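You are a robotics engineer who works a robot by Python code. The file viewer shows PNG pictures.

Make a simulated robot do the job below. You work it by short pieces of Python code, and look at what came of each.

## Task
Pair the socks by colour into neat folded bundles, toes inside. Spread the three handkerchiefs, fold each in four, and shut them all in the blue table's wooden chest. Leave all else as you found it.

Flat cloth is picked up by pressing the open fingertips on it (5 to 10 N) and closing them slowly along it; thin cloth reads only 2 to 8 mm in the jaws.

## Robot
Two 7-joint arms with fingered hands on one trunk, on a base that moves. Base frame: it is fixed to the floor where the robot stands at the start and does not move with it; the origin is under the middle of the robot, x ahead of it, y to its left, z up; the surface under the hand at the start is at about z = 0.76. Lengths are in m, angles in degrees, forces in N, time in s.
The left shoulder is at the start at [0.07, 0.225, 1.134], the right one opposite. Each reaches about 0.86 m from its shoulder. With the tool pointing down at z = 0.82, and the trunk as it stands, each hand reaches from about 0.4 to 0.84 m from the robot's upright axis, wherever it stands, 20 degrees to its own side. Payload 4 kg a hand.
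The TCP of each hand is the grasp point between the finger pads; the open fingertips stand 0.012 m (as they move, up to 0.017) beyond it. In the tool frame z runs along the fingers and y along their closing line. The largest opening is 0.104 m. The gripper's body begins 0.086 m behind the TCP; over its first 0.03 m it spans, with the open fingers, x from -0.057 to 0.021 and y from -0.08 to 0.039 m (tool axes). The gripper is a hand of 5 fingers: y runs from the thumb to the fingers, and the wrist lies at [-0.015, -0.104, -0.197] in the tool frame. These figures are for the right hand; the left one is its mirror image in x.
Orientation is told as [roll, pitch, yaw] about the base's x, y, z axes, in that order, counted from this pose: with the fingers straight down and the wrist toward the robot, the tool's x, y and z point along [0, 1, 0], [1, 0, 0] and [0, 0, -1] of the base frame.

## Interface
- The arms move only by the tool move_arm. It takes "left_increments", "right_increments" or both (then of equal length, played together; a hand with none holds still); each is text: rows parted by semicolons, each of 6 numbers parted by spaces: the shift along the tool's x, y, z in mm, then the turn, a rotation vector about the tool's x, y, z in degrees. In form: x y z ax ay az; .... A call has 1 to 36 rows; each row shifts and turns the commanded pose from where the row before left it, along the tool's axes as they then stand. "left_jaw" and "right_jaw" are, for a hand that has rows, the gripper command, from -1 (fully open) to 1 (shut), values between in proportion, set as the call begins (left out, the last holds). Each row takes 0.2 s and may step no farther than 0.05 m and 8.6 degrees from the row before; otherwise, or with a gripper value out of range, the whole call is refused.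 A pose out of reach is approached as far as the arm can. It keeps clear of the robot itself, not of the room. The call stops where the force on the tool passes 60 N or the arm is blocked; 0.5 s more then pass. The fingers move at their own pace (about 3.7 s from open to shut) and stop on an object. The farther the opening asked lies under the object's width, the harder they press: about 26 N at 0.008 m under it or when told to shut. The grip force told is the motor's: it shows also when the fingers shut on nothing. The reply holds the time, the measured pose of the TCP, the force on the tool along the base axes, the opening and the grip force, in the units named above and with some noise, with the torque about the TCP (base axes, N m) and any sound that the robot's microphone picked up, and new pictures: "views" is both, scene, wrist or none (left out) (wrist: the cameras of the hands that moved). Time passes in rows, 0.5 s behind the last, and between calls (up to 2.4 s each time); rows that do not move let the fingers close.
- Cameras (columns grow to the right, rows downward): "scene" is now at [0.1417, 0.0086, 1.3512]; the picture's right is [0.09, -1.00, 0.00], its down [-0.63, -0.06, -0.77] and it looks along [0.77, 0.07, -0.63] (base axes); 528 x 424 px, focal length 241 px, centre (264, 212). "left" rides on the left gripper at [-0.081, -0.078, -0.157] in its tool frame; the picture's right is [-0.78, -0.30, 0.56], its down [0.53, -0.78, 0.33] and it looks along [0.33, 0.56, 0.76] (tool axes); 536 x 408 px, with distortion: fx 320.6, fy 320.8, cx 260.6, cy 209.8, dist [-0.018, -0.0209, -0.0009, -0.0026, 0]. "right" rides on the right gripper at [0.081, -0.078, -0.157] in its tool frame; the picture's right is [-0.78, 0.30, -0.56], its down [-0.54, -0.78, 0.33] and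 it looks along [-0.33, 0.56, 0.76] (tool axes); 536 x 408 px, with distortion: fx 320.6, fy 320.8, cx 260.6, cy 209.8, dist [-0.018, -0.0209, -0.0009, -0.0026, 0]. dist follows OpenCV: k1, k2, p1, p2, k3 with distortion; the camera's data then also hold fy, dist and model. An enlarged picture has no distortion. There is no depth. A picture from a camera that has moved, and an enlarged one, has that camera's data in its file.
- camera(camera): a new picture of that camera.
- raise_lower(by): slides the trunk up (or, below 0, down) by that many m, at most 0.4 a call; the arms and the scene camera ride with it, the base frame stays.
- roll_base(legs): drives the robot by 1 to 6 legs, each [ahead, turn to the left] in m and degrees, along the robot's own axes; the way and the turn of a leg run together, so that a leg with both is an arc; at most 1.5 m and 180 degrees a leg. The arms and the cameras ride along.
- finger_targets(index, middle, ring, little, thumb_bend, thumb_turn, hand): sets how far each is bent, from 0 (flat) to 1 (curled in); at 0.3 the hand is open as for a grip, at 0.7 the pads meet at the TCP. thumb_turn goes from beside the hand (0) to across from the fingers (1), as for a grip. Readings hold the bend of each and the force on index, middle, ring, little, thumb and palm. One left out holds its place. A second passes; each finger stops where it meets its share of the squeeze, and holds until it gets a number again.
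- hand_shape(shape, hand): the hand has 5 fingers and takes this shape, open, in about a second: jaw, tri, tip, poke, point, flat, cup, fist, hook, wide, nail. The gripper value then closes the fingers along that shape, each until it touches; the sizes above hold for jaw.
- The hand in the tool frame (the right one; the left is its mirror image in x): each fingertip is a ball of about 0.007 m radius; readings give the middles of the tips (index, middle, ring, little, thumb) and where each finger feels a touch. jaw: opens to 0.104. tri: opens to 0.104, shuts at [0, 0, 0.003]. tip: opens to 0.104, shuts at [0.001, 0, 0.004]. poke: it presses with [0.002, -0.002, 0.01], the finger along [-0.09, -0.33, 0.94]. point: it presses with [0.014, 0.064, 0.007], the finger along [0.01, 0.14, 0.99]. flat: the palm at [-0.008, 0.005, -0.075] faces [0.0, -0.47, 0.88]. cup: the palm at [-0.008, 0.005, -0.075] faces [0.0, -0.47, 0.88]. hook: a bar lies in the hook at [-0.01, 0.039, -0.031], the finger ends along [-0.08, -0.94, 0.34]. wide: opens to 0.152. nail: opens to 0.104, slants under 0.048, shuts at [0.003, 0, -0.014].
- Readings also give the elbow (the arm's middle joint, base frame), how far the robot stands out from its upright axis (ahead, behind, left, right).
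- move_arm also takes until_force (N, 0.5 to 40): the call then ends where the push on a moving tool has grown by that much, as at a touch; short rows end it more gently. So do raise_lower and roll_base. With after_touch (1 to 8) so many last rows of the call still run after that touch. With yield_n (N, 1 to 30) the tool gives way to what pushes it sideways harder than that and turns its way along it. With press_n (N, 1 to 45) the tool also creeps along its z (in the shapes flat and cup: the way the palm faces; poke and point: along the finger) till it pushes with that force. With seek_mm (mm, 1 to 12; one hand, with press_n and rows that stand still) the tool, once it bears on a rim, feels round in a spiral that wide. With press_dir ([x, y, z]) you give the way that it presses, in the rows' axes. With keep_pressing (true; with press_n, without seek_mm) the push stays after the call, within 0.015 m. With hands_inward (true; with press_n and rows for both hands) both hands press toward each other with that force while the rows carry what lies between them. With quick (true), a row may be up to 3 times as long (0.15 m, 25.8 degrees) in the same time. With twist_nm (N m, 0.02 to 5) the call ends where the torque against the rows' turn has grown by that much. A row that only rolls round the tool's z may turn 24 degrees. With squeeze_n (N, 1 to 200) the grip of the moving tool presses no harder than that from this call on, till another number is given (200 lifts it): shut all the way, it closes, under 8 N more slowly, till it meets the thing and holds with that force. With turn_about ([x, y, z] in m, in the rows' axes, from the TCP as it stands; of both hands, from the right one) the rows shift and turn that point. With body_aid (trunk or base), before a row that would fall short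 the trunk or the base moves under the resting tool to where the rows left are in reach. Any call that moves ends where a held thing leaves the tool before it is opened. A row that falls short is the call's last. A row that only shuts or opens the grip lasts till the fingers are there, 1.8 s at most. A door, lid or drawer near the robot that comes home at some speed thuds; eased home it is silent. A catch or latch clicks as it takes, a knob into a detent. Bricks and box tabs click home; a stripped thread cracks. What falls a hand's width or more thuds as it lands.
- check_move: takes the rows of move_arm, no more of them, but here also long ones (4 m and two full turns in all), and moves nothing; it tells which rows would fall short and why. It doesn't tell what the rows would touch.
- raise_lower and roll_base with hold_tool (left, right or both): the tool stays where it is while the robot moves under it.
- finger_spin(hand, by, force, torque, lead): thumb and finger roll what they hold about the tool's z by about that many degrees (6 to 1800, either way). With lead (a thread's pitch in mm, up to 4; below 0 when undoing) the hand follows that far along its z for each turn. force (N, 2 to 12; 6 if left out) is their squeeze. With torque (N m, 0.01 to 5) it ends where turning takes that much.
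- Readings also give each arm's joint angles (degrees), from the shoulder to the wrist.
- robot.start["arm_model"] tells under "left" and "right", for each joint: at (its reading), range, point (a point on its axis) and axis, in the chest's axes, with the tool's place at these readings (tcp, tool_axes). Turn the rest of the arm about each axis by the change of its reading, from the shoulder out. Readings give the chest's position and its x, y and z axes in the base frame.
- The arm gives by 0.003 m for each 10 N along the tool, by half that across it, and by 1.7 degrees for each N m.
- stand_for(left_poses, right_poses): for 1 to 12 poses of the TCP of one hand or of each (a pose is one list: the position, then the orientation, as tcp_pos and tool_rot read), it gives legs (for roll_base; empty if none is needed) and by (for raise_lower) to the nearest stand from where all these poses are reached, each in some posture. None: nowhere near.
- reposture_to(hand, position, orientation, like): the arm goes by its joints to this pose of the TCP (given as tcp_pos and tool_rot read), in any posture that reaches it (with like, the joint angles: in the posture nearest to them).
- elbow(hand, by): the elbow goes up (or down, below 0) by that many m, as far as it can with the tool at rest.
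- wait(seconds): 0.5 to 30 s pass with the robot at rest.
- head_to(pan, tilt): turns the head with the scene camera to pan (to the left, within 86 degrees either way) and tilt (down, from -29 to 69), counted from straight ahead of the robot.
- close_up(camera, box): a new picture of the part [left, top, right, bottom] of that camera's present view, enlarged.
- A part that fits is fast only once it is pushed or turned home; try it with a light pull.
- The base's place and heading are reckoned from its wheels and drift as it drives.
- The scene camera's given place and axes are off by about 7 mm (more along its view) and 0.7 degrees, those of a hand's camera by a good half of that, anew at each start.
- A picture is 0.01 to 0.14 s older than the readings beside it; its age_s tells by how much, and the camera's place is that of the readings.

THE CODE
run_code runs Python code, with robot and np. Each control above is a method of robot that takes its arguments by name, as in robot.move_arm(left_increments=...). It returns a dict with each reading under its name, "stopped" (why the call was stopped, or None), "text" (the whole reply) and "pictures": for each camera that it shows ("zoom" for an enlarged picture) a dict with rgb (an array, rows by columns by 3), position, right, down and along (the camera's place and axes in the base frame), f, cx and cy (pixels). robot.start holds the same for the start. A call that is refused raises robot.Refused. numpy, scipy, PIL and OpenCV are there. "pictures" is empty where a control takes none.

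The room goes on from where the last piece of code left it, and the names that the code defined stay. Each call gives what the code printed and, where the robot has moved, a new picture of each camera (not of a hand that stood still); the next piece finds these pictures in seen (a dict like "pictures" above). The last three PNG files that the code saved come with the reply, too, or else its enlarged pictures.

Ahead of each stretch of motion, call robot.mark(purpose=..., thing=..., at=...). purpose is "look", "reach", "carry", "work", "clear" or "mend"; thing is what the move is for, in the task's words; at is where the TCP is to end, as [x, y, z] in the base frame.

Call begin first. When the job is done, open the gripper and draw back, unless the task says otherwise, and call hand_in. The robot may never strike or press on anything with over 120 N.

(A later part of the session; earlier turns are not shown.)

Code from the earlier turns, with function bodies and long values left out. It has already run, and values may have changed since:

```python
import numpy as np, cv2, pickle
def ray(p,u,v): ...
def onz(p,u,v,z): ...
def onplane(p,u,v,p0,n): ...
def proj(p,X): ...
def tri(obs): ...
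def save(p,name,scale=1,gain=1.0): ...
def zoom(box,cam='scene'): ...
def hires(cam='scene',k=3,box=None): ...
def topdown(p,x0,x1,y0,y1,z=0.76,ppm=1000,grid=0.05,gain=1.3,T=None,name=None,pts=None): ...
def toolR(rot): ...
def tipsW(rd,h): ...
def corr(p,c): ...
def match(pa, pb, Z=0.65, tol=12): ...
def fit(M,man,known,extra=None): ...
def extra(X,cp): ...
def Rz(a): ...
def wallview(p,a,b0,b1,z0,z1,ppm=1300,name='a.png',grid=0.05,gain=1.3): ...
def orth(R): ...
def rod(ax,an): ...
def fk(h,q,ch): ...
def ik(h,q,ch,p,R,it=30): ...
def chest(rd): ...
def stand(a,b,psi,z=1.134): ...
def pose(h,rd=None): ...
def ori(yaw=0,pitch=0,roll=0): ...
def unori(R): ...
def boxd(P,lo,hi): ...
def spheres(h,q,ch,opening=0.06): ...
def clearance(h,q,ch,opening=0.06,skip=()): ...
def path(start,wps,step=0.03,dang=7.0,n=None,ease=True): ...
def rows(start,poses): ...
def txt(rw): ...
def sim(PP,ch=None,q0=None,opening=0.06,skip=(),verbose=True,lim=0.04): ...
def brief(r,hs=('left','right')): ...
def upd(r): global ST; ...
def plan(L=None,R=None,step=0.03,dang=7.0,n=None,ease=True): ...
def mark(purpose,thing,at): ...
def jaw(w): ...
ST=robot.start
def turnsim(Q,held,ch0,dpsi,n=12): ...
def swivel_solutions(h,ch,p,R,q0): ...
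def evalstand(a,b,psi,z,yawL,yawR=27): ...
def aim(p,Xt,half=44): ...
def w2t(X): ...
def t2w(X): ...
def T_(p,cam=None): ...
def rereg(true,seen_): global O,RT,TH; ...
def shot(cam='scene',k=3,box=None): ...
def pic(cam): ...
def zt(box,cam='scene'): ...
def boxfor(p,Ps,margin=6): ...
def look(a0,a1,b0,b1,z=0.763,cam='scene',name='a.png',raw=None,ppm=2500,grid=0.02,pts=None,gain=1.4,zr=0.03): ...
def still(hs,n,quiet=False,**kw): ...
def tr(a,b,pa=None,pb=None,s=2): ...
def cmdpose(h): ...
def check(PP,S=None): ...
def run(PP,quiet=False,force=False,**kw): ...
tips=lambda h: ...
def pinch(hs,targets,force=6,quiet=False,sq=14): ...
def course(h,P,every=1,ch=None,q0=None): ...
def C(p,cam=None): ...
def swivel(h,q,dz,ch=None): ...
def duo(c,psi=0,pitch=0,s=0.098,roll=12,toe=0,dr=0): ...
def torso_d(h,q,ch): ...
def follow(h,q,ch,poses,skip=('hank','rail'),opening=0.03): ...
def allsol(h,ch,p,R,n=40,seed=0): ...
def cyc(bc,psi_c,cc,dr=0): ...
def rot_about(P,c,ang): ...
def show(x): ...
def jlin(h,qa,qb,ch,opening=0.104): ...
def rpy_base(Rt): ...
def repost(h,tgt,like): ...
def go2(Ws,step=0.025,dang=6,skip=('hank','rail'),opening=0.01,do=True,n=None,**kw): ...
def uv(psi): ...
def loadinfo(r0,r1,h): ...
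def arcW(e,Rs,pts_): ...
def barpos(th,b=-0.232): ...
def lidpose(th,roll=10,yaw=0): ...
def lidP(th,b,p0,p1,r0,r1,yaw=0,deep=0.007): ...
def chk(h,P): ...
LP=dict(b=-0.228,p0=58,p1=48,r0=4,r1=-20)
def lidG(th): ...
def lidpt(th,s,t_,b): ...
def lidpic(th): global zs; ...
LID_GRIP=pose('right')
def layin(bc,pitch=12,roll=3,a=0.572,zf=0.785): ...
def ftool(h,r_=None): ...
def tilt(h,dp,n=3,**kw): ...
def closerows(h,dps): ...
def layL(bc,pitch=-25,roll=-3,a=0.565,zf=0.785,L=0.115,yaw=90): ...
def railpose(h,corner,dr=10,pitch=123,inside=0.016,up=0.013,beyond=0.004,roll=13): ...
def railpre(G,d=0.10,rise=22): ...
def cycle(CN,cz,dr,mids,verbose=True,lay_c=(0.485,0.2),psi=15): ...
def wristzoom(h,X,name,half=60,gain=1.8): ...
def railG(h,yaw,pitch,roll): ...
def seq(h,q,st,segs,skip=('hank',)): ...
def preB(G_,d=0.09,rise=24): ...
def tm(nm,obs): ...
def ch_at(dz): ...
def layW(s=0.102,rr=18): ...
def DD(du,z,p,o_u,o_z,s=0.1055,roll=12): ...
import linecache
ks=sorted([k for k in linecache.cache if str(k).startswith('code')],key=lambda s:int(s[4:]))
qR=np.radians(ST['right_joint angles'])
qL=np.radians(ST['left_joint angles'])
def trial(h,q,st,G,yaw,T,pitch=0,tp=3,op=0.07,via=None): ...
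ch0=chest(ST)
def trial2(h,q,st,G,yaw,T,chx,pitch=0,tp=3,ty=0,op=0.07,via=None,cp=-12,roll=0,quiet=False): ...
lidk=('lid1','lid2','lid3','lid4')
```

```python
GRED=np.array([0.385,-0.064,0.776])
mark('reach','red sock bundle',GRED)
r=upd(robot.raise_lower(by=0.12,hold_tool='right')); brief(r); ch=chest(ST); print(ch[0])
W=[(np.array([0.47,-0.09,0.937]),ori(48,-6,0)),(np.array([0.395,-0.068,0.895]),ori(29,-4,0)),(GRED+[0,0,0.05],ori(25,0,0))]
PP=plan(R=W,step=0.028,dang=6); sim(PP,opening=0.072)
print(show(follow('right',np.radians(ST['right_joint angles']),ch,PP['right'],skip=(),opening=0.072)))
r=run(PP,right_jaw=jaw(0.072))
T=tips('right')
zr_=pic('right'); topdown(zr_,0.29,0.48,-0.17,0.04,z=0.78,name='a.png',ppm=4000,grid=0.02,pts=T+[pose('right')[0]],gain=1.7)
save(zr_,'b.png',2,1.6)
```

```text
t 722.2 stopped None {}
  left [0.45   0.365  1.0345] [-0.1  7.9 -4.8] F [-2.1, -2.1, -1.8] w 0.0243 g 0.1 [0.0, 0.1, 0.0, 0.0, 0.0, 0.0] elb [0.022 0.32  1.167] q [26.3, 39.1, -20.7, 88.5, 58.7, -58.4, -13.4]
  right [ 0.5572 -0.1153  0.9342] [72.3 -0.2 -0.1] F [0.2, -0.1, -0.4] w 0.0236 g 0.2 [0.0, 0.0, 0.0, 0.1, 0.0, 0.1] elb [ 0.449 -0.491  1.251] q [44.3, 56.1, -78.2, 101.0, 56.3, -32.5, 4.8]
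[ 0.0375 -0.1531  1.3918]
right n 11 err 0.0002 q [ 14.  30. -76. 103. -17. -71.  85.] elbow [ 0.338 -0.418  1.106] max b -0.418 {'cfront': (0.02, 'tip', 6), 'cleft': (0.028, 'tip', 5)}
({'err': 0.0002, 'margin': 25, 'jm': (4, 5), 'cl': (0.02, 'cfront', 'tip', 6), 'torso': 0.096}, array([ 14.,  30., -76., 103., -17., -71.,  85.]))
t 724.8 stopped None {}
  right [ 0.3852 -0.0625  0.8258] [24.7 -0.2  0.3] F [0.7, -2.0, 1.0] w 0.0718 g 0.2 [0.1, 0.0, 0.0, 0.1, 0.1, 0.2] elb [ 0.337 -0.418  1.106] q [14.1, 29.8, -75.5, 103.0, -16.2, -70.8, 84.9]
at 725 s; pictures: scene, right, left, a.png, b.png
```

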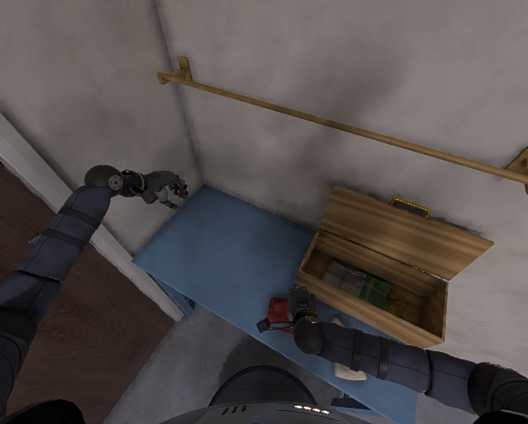

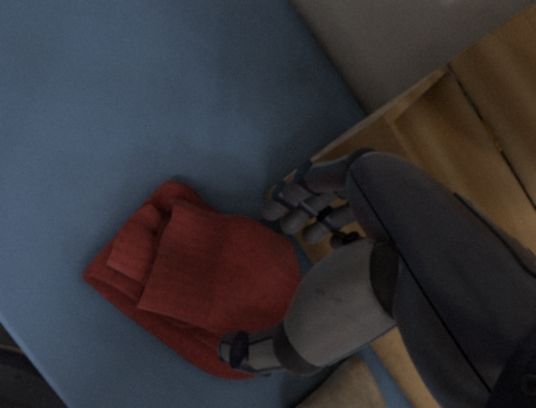

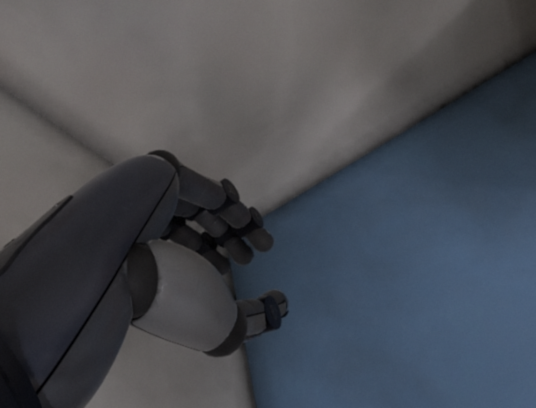

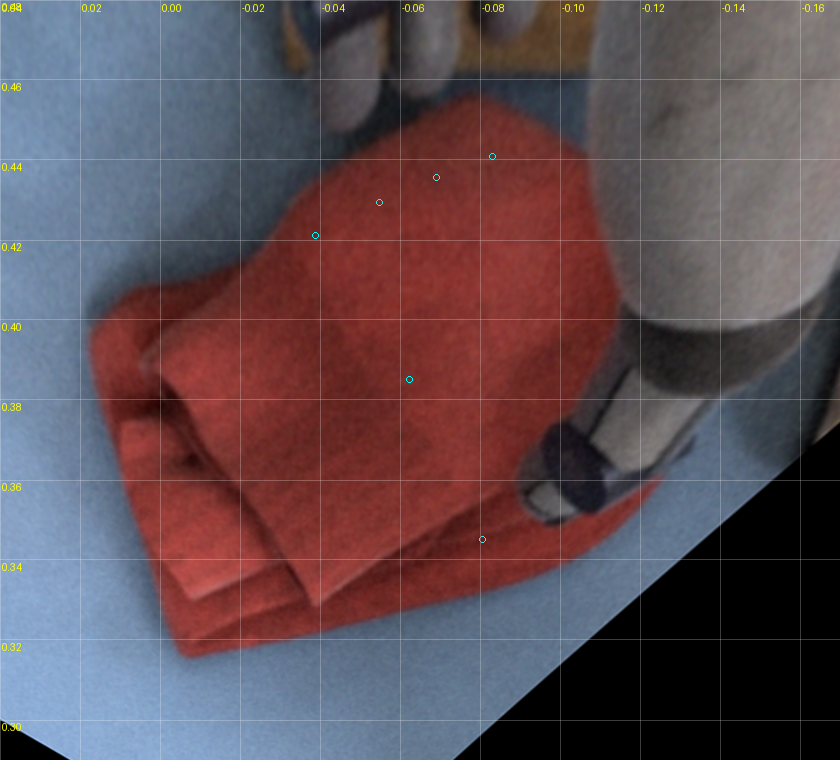

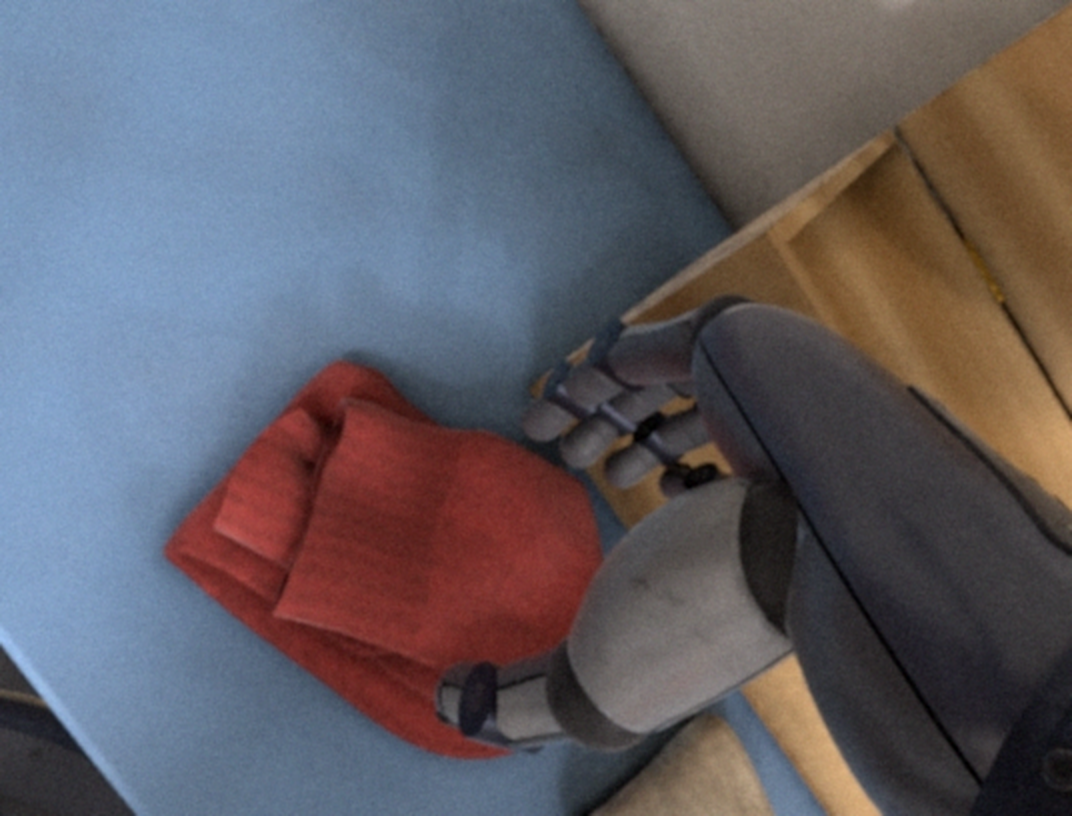

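```python
GRED=np.array([0.3895,-0.0595,0.783]); Rr=ori(25,0,0)
r=run(plan(R=[(GRED+[0,0,0.02],Rr),(GRED,Rr)],step=0.01),right_jaw=jaw(0.067),quiet=True); ftool('right')
r=still('right',5,press_n=7,quiet=True); ftool('right')
zr_=zt([70,150,350,400],'right'); save(zr_,'b.png',2,1.7)
```

```text
right [ 0.3896 -0.0592  0.7835] [25.1  0.1 -0.2] Ft [-1.5 -1.  -1.3] Mt [-0.27  0.09 -0.12] tip z [10.2  9.6 13.6 25.4 10. ]
right [ 0.3895 -0.0595  0.7783] [25.1  0.2 -0.2] Ft [-1.2 -0.7 -3.7] Mt [-0.22  0.06 -0.17] tip z [ 5.1  4.5  9.  20.3  4.8]
at 728 s; pictures: scene, right, b.png
```

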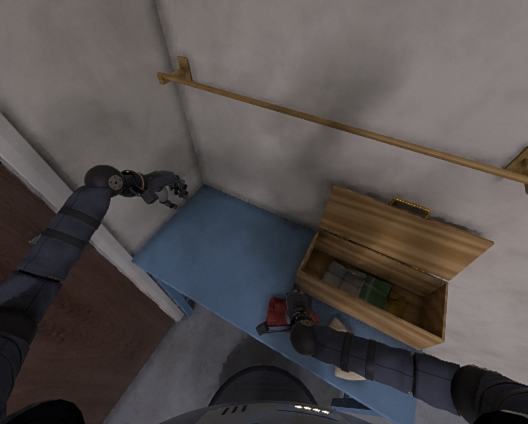

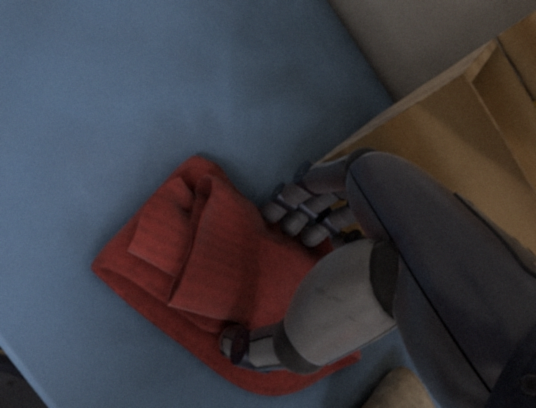

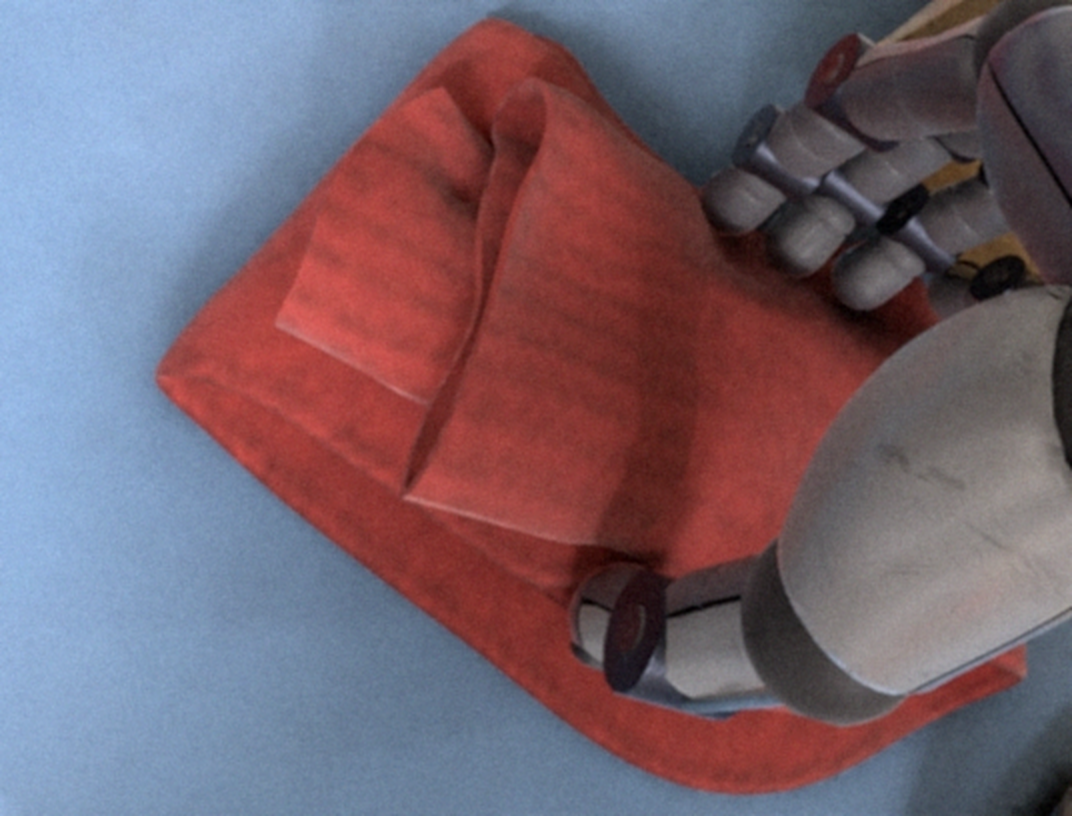

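```python
r=still('right',4,press_n=7,quiet=True); ftool('right')
r=still('right',2,press_n=6,right_jaw=jaw(0.012),squeeze_n=10); ftool('right'); print(ST['right_fingertips'])
zr_=zt([70,150,350,400],'right'); save(zr_,'b.png',2,1.7)
zs=look(0.30,0.47,-0.17,0.04,z=0.775,name=None,raw='a.png',zr=0.04,gain=1.7)
```

```text
right [ 0.3894 -0.0592  0.7769] [25.1  0.5 -0.2] Ft [-1.9 -0.9 -5.1] Mt [-0.43  0.05 -0.14] tip z [ 3.   3.4  7.9 19.1  4.1]
t 731.0 stopped None {'left_mean force': [-1.85, -1.62, -2.46], 'right_mean force': [2.43, -1.04, 5.82]}
  right [ 0.3901 -0.0587  0.7761] [25.2  0.4 -0.2] F [2.8, -0.6, 5.4] w 0.0144 g 9.0 [0.0, 0.1, 0.0, 0.0, 0.0, 0.1] elb [ 0.325 -0.401  1.095] q [13.0, 26.0, -75.6, 91.3, -20.0, -63.2, 87.6]
right [ 0.3901 -0.0587  0.7761] [25.2  0.4 -0.2] Ft [-2.5  1.5 -5.4] Mt [-0.22  0.25 -0.32] tip z [ 2.6  3.3  4.9 18.1  3. ]
[[0.0061, 0.0135, 0.0036], [-0.0106, 0.0142, 0.0029], [-0.0281, 0.0098, 0.0014], [-0.0426, 0.0098, -0.0118], [-0.0003, -0.0143, 0.003]]
at 731 s; pictures: scene, right, b.png, a.png
```

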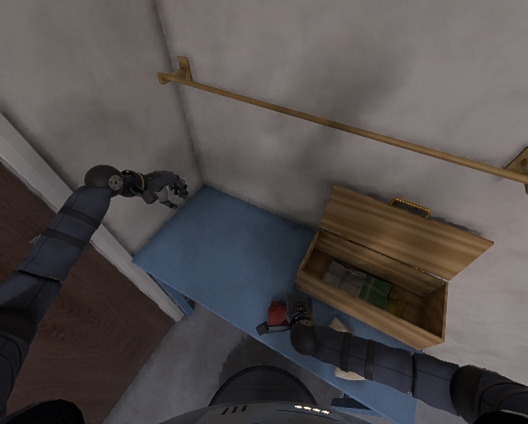

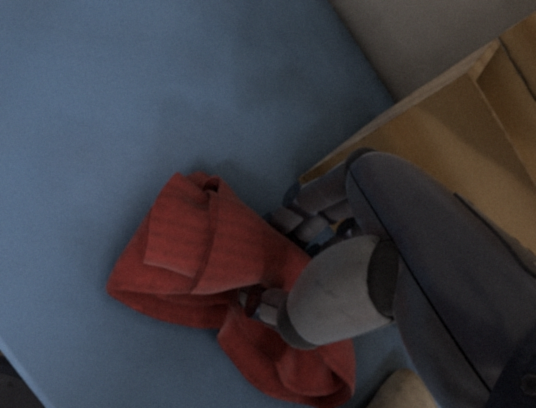

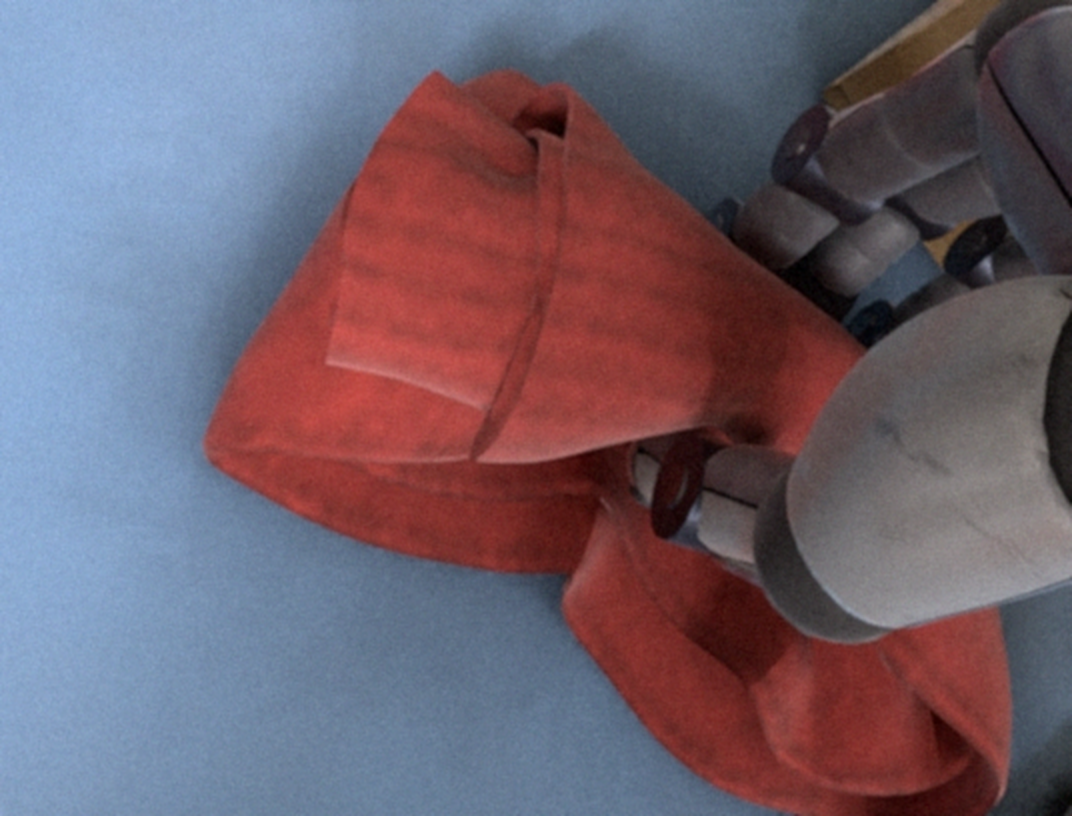

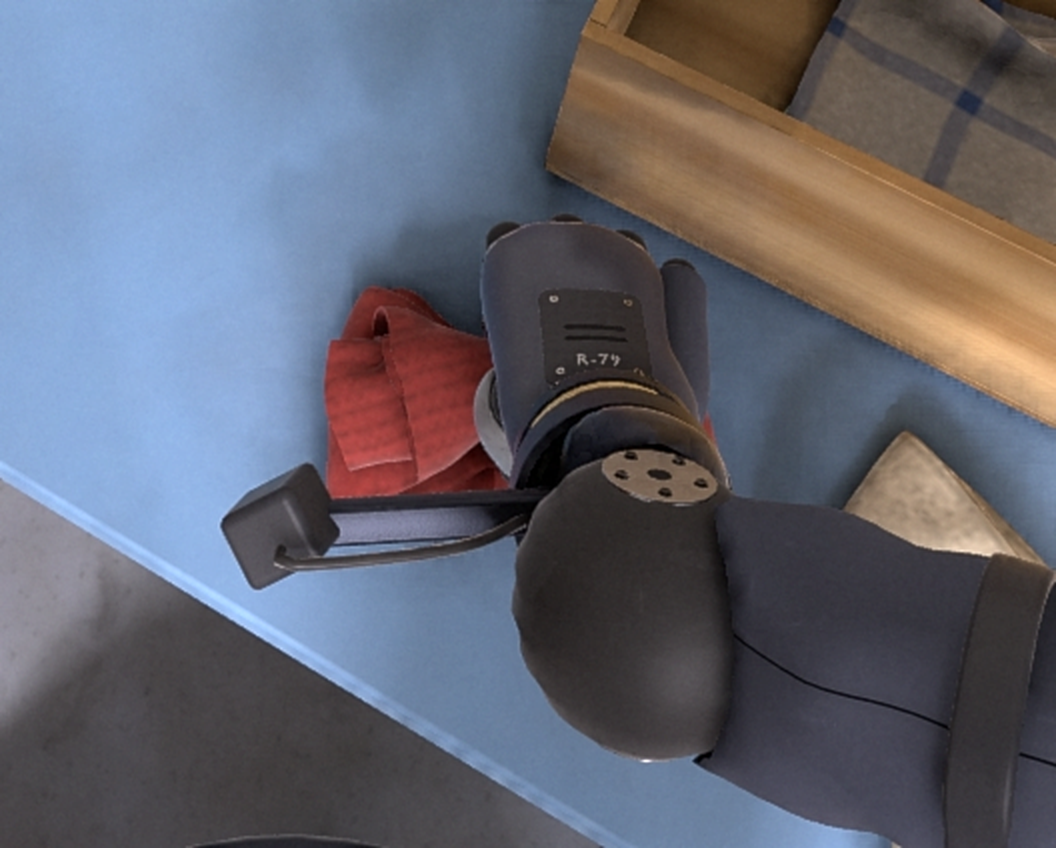

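```python
mark('carry','red sock bundle into the chest',[0.583,-0.15,0.79])
p_,R_=pose('right')
P=[(p_+[0,0,z],R_) for z in (0.0,0.002,0.006,0.014,0.026,0.04,0.055)]
r=run({'right':P},right_jaw=1,squeeze_n=10); print(ST['right_fingertips'])
zr_=pic('right'); save(zr_,'b.png',2,1.7)
zs=look(0.30,0.47,-0.17,0.04,z=0.775,name=None,raw='a.png',zr=0.07,gain=1.7)
```

```text
t 733.0 stopped None {}
  right [ 0.3906 -0.0587  0.8313] [25.1  0.1 -0.2] F [0.9, -1.3, -0.5] w 0.0144 g 10.3 [0.0, 0.0, 0.1, 0.1, 0.0, 0.0] elb [ 0.334 -0.416  1.103] q [13.4, 29.2, -73.4, 103.3, -16.2, -71.2, 82.2]
[[0.0061, 0.0135, 0.0036], [-0.0112, 0.0132, 0.0042], [-0.0281, 0.0098, 0.0014], [-0.0426, 0.0098, -0.0118], [0.0003, -0.0145, 0.0018]]
at 734 s; pictures: scene, right, b.png, a.png
```

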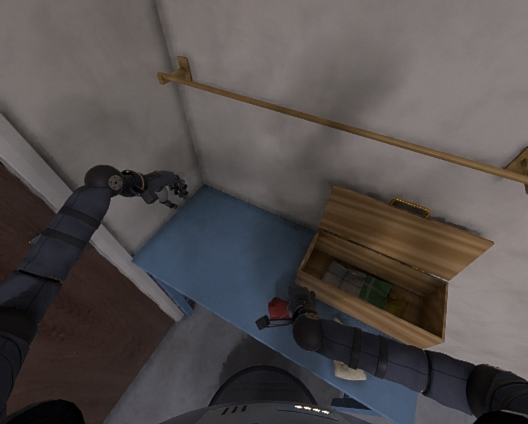

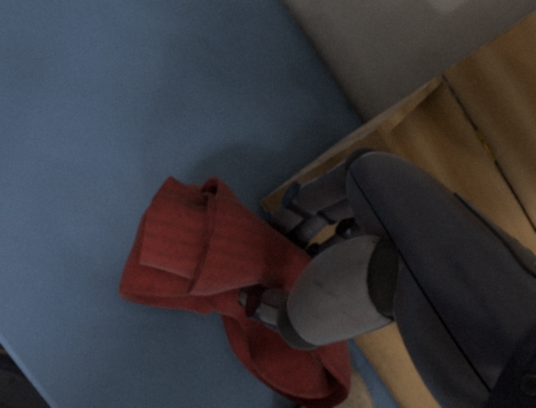

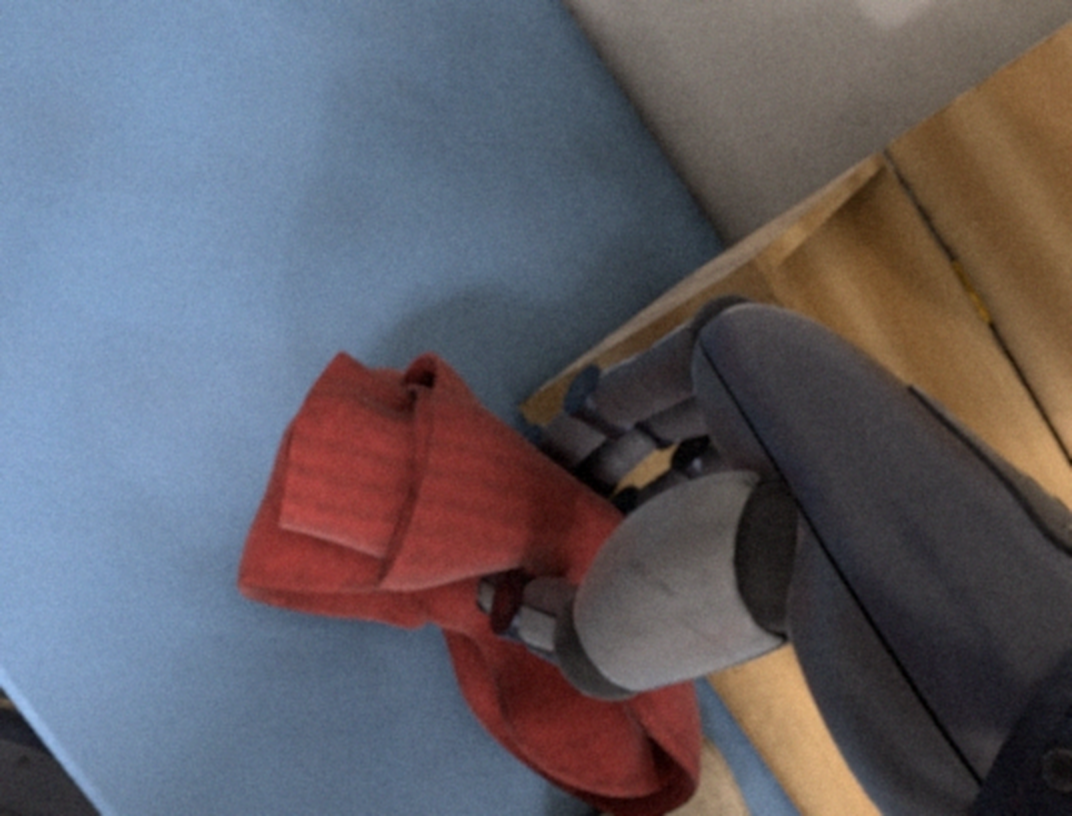

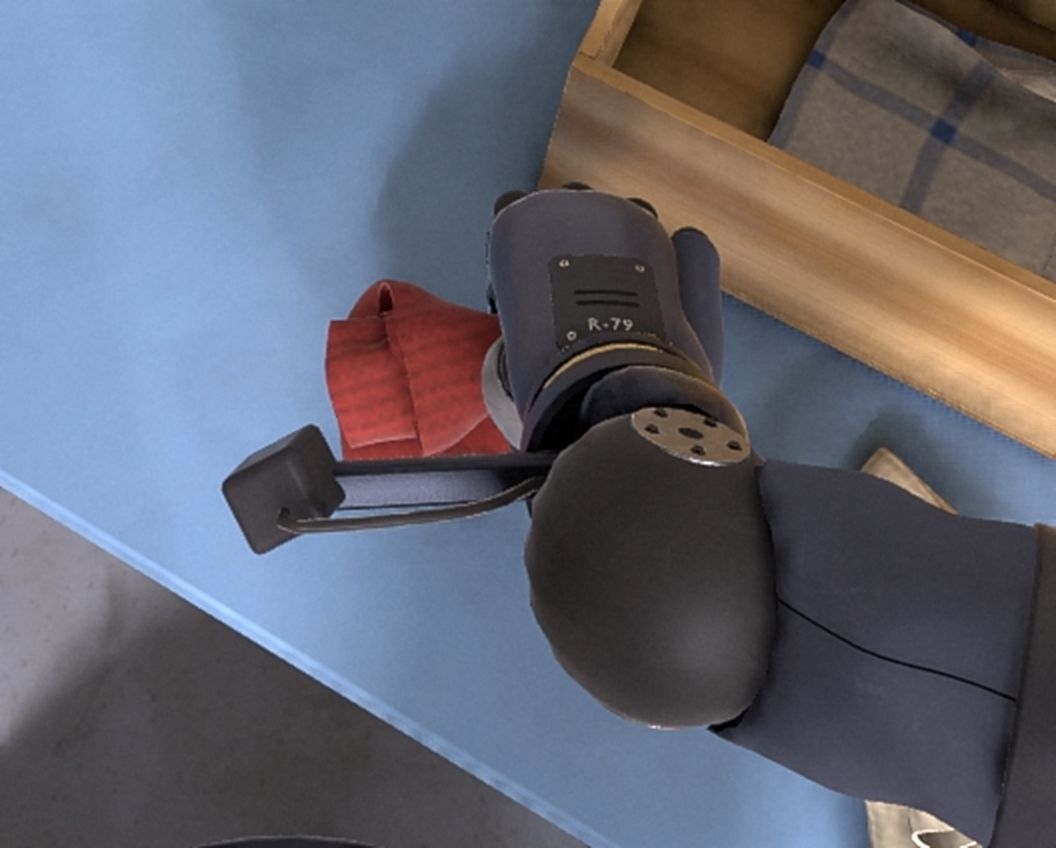

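```python
TR=np.array([0.583,-0.138,0.792])
W=[(np.array([0.395,-0.066,0.905]),ori(23,-3,0)),(np.array([0.445,-0.09,0.962]),ori(15,-5,0)),(np.array([0.535,-0.126,0.962]),ori(4,-2,0)),(TR+[-0.003,0,0.115],ori(0,1,0)),(TR+[0,0,0.05],ori(0,1,0))]
PP=plan(R=W,step=0.022,dang=5); sim(PP,opening=0.015)
print(show(follow('right',np.radians(ST['right_joint angles']),ch,PP['right']+[(TR,ori(0,1,0))],skip=(),opening=0.015)))
r=run(PP); print(ST['right_fingertips'])
zr_=pic('right'); save(zr_,'b.png',2,1.7)
zs=look(0.48,0.66,-0.30,-0.03,z=0.78,name=None,raw='a.png',zr=0.11,gain=1.7)
```

```text
right n 19 err 0.0000 q [ 19.  35. -56.  91.  -3. -68.  85.] elbow [ 0.373 -0.431  1.131] max b -0.418 {'cfront': (0.027, 'thumb', 18), 'cback': (0.024, 'fing', 18), 'lid1': (0.033, 'fing', 17)}
({'err': 0.0, 'margin': 20, 'jm': (4, 6), 'cl': (0.017, 'cfront', 'palm', 19), 'torso': 0.104}, array([ 19.,  31., -57.,  80.,  -7., -60.,  88.]))
t 737.9 stopped None {}
  right [ 0.5819 -0.1388  0.8418] [0.  1.2 0.1] F [1.1, -0.2, 1.7] w 0.0144 g 10.4 [0.0, 0.1, 0.1, 0.1, 0.0, 0.0] elb [ 0.375 -0.433  1.132] q [19.3, 35.4, -56.5, 91.2, -2.9, -67.6, 86.1]
[[0.0061, 0.0135, 0.0036], [-0.0112, 0.0132, 0.0042], [-0.0281, 0.0098, 0.0014], [-0.0426, 0.0098, -0.0118], [-0.0005, -0.0142, 0.0019]]
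at 738 s; pictures: scene, right, b.png, a.png
```

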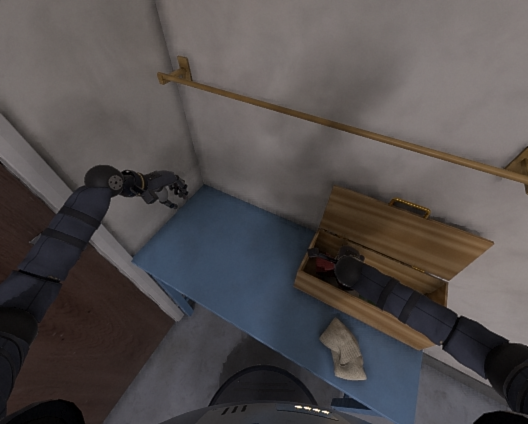

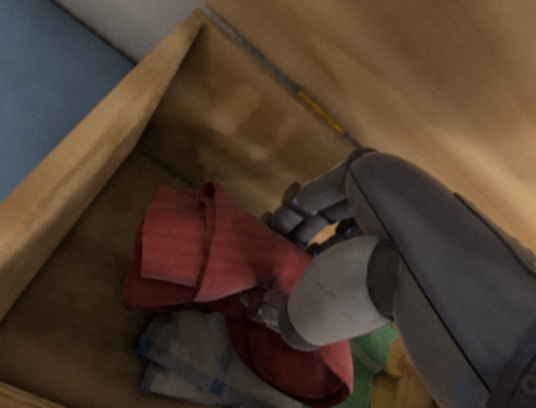

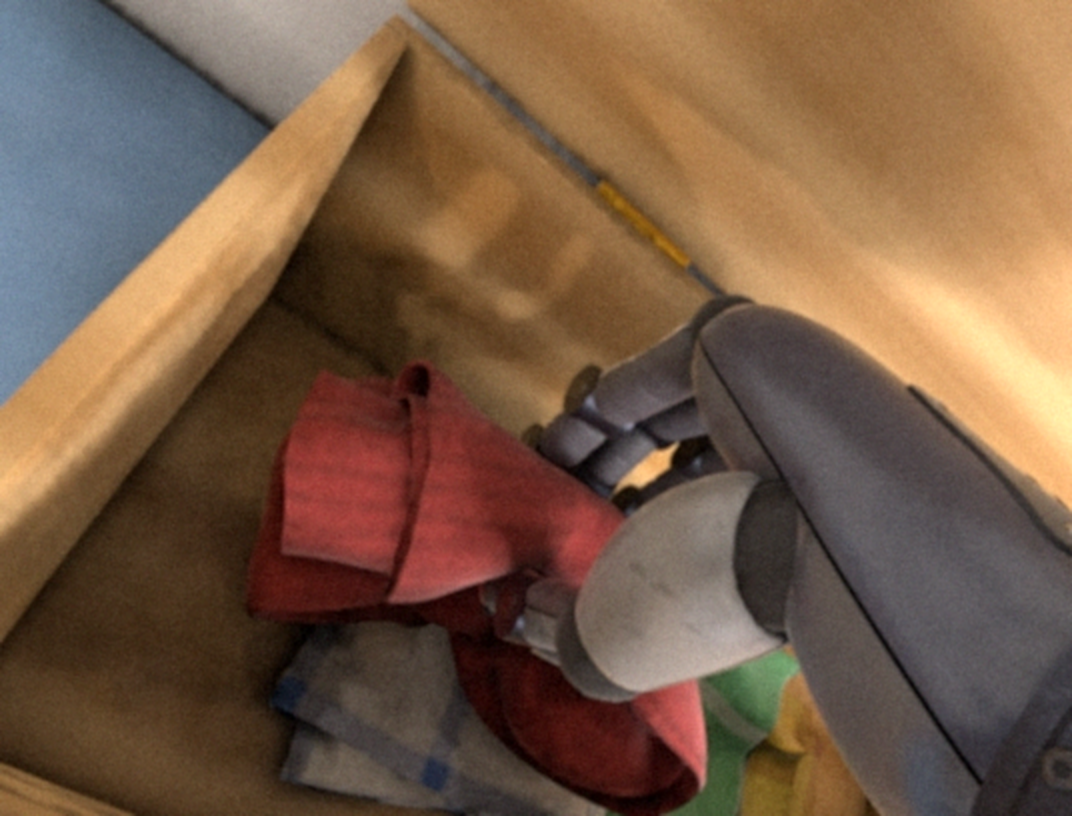

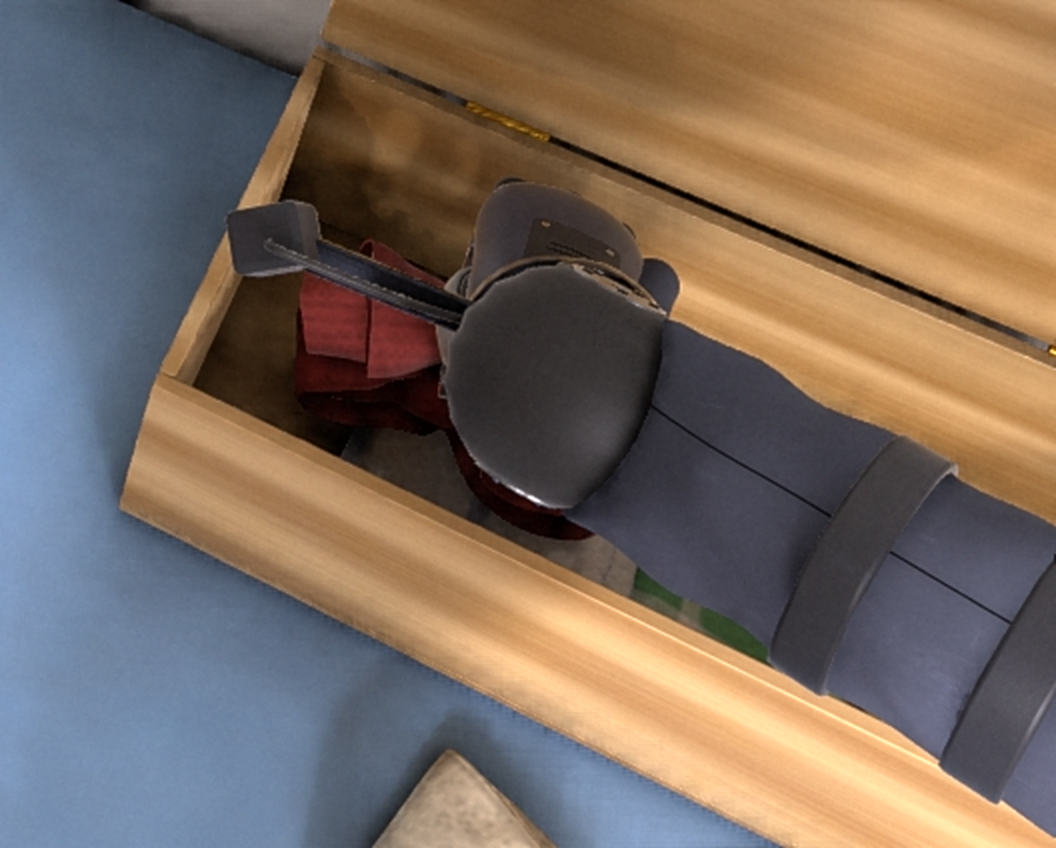

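```python
r=run(plan(R=[(TR+[0,0,-0.001],ori(0,1,0))],step=0.008),until_force=7); ftool('right')
zr_=pic('right'); save(zr_,'b.png',2,1.7)
```

```text
t 741.0 stopped None {}
  right [ 0.5823 -0.1381  0.7909] [ 0.   0.7 -0.1] F [-0.5, -2.5, 3.3] w 0.0144 g 9.7 [0.1, 0.0, 0.1, 0.1, 0.1, 0.1] elb [ 0.365 -0.411  1.118] q [18.6, 30.8, -57.1, 79.9, -6.3, -60.2, 87.7]
right [ 0.5823 -0.1381  0.7909] [ 0.   0.7 -0.1] Ft [-2.1 -1.3 -3.3] Mt [-0.12  0.25 -0.22] tip z [17.5 16.9 19.7 32.9 18.8]
at 741 s; pictures: scene, right, b.png
```

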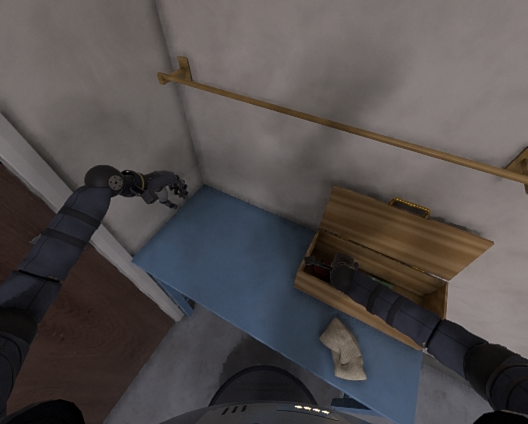

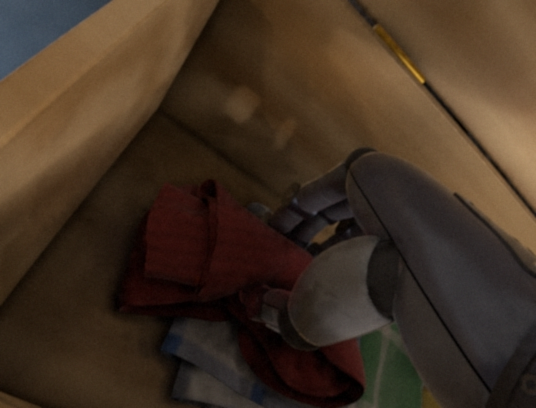

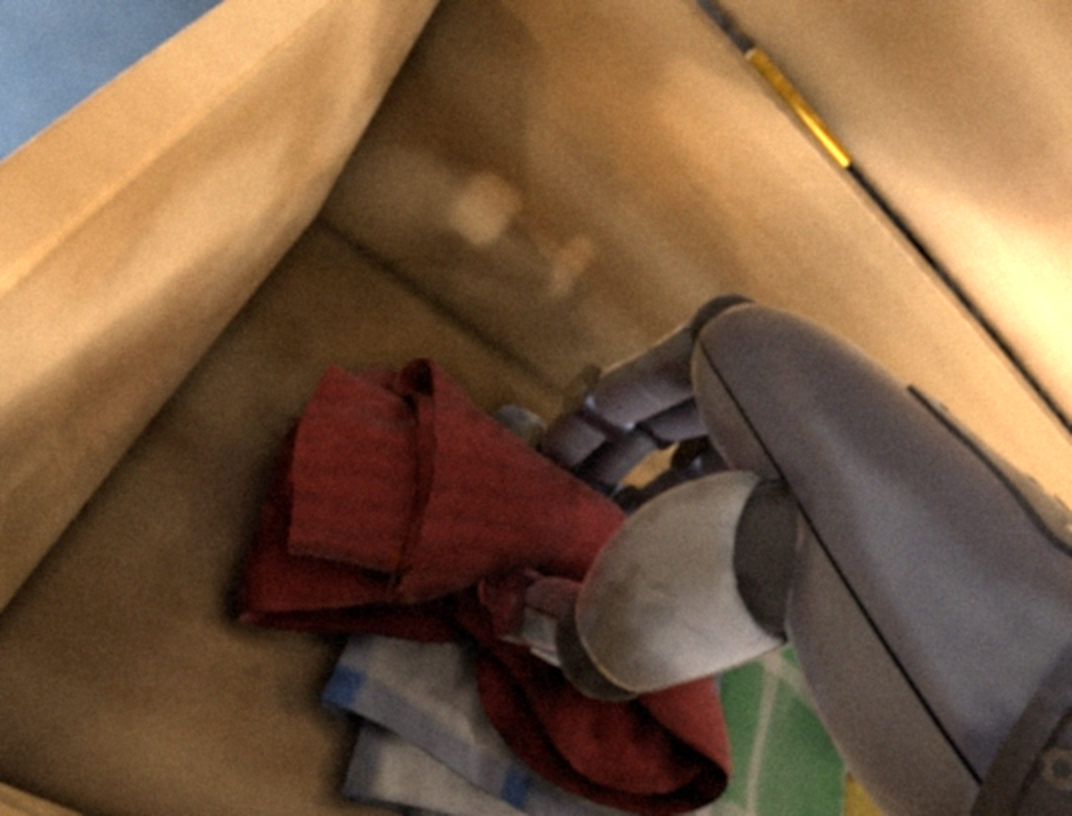

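```python
p_,R_=cmdpose('right')
mark('clear','red sock bundle in the chest',[0.575,-0.15,0.93])
P=[(p_+[0,0,z],R_) for z in (0,0,0.0005,0.001,0.001,0.001,0.001,0.002,0.005,0.014,0.03,0.05)]
r=run({'right':P},right_jaw=jaw(0.064))
zr_=pic('right'); save(zr_,'b.png',2,1.9)
```

```text
t 744.5 stopped None {}
  right [ 0.5824 -0.1382  0.841 ] [-0.1  0.7 -0.1] F [0.8, -2.4, -0.7] w 0.0631 g 0.0 [0.1, 0.0, 0.0, 0.0, 0.0, 0.0] elb [ 0.375 -0.432  1.132] q [19.5, 35.1, -56.2, 90.8, -2.4, -67.7, 85.4]
at 745 s; pictures: scene, right, b.png
```

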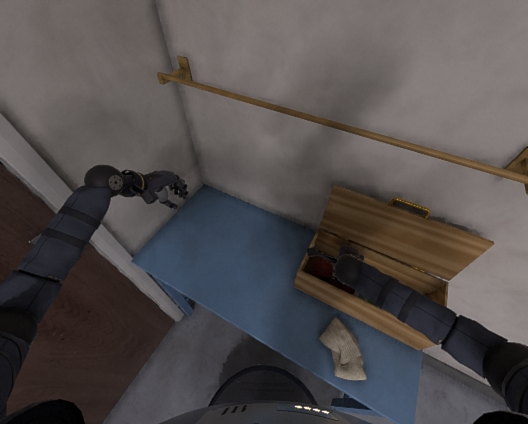

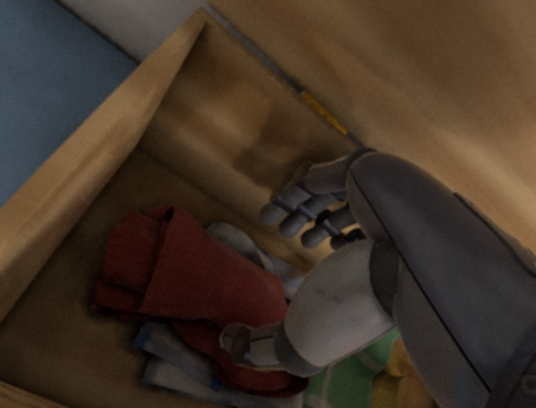

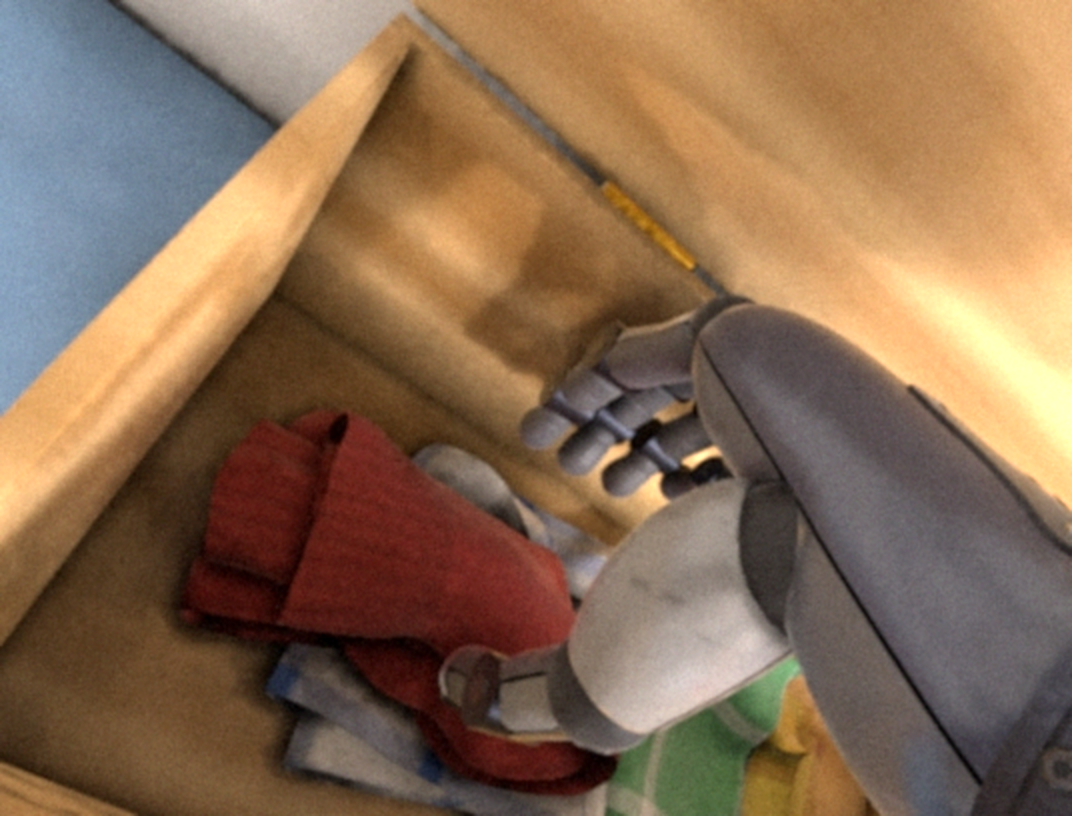

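```python
GB=np.array([0.375,-0.240,0.776])
W=[(np.array([0.578,-0.142,0.905]),ori(-1,0,0)),(np.array([0.53,-0.17,0.94]),ori(-8,-8,0)),(np.array([0.44,-0.215,0.935]),ori(-24,-14,0)),(np.array([0.385,-0.238,0.875]),ori(-38,-7,0)),(GB+[0,0,0.05],ori(-42,0,0))]
PP=plan(R=W,step=0.026,dang=6); sim(PP,opening=0.066)
print(show(follow('right',np.radians(ST['right_joint angles']),ch,PP['right'],skip=(),opening=0.066)))
mark('reach','beige sock bundle',GB)
r=run(PP)
T=tips('right')
zr_=pic('right'); topdown(zr_,0.28,0.47,-0.34,-0.14,z=0.78,name='a.png',ppm=4000,grid=0.02,pts=T+[pose('right')[0]],gain=1.5)
save(zr_,'b.png',2,1.5)
zs=look(0.50,0.66,-0.42,-0.04,z=0.78,name=None,raw='c.png',zr=0.03,gain=1.9)
```

```text
right n 16 err 0.0000 q [  -6.   33.  -56.  109.  -16. -101.  128.] elbow [ 0.263 -0.479  1.107] max b -0.435 {'cfront': (0.025, 'tip', 9), 'cback': (0.02, 'fing', 0), 'lid1': (0.025, 'fing', 0), 'lid2': (0.035, 'fing', 1)}
({'err': 0.0, 'margin': 14, 'jm': (6, 13), 'cl': (0.02, 'cback', 'fing', 0), 'torso': 0.086}, array([  -6.,   33.,  -56.,  109.,  -16., -101.,  128.]))
t 748.2 stopped None {}
  right [ 0.3749 -0.24    0.8266] [-41.9   0.1   0.2] F [0.4, -1.9, 1.4] w 0.0631 g 0.1 [0.1, 0.0, 0.0, 0.1, 0.1, 0.0] elb [ 0.265 -0.48   1.108] q [-5.5, 33.7, -57.1, 109.4, -15.8, -101.4, 128.9]
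at 748 s; pictures: scene, right, a.png, b.png, c.png
```

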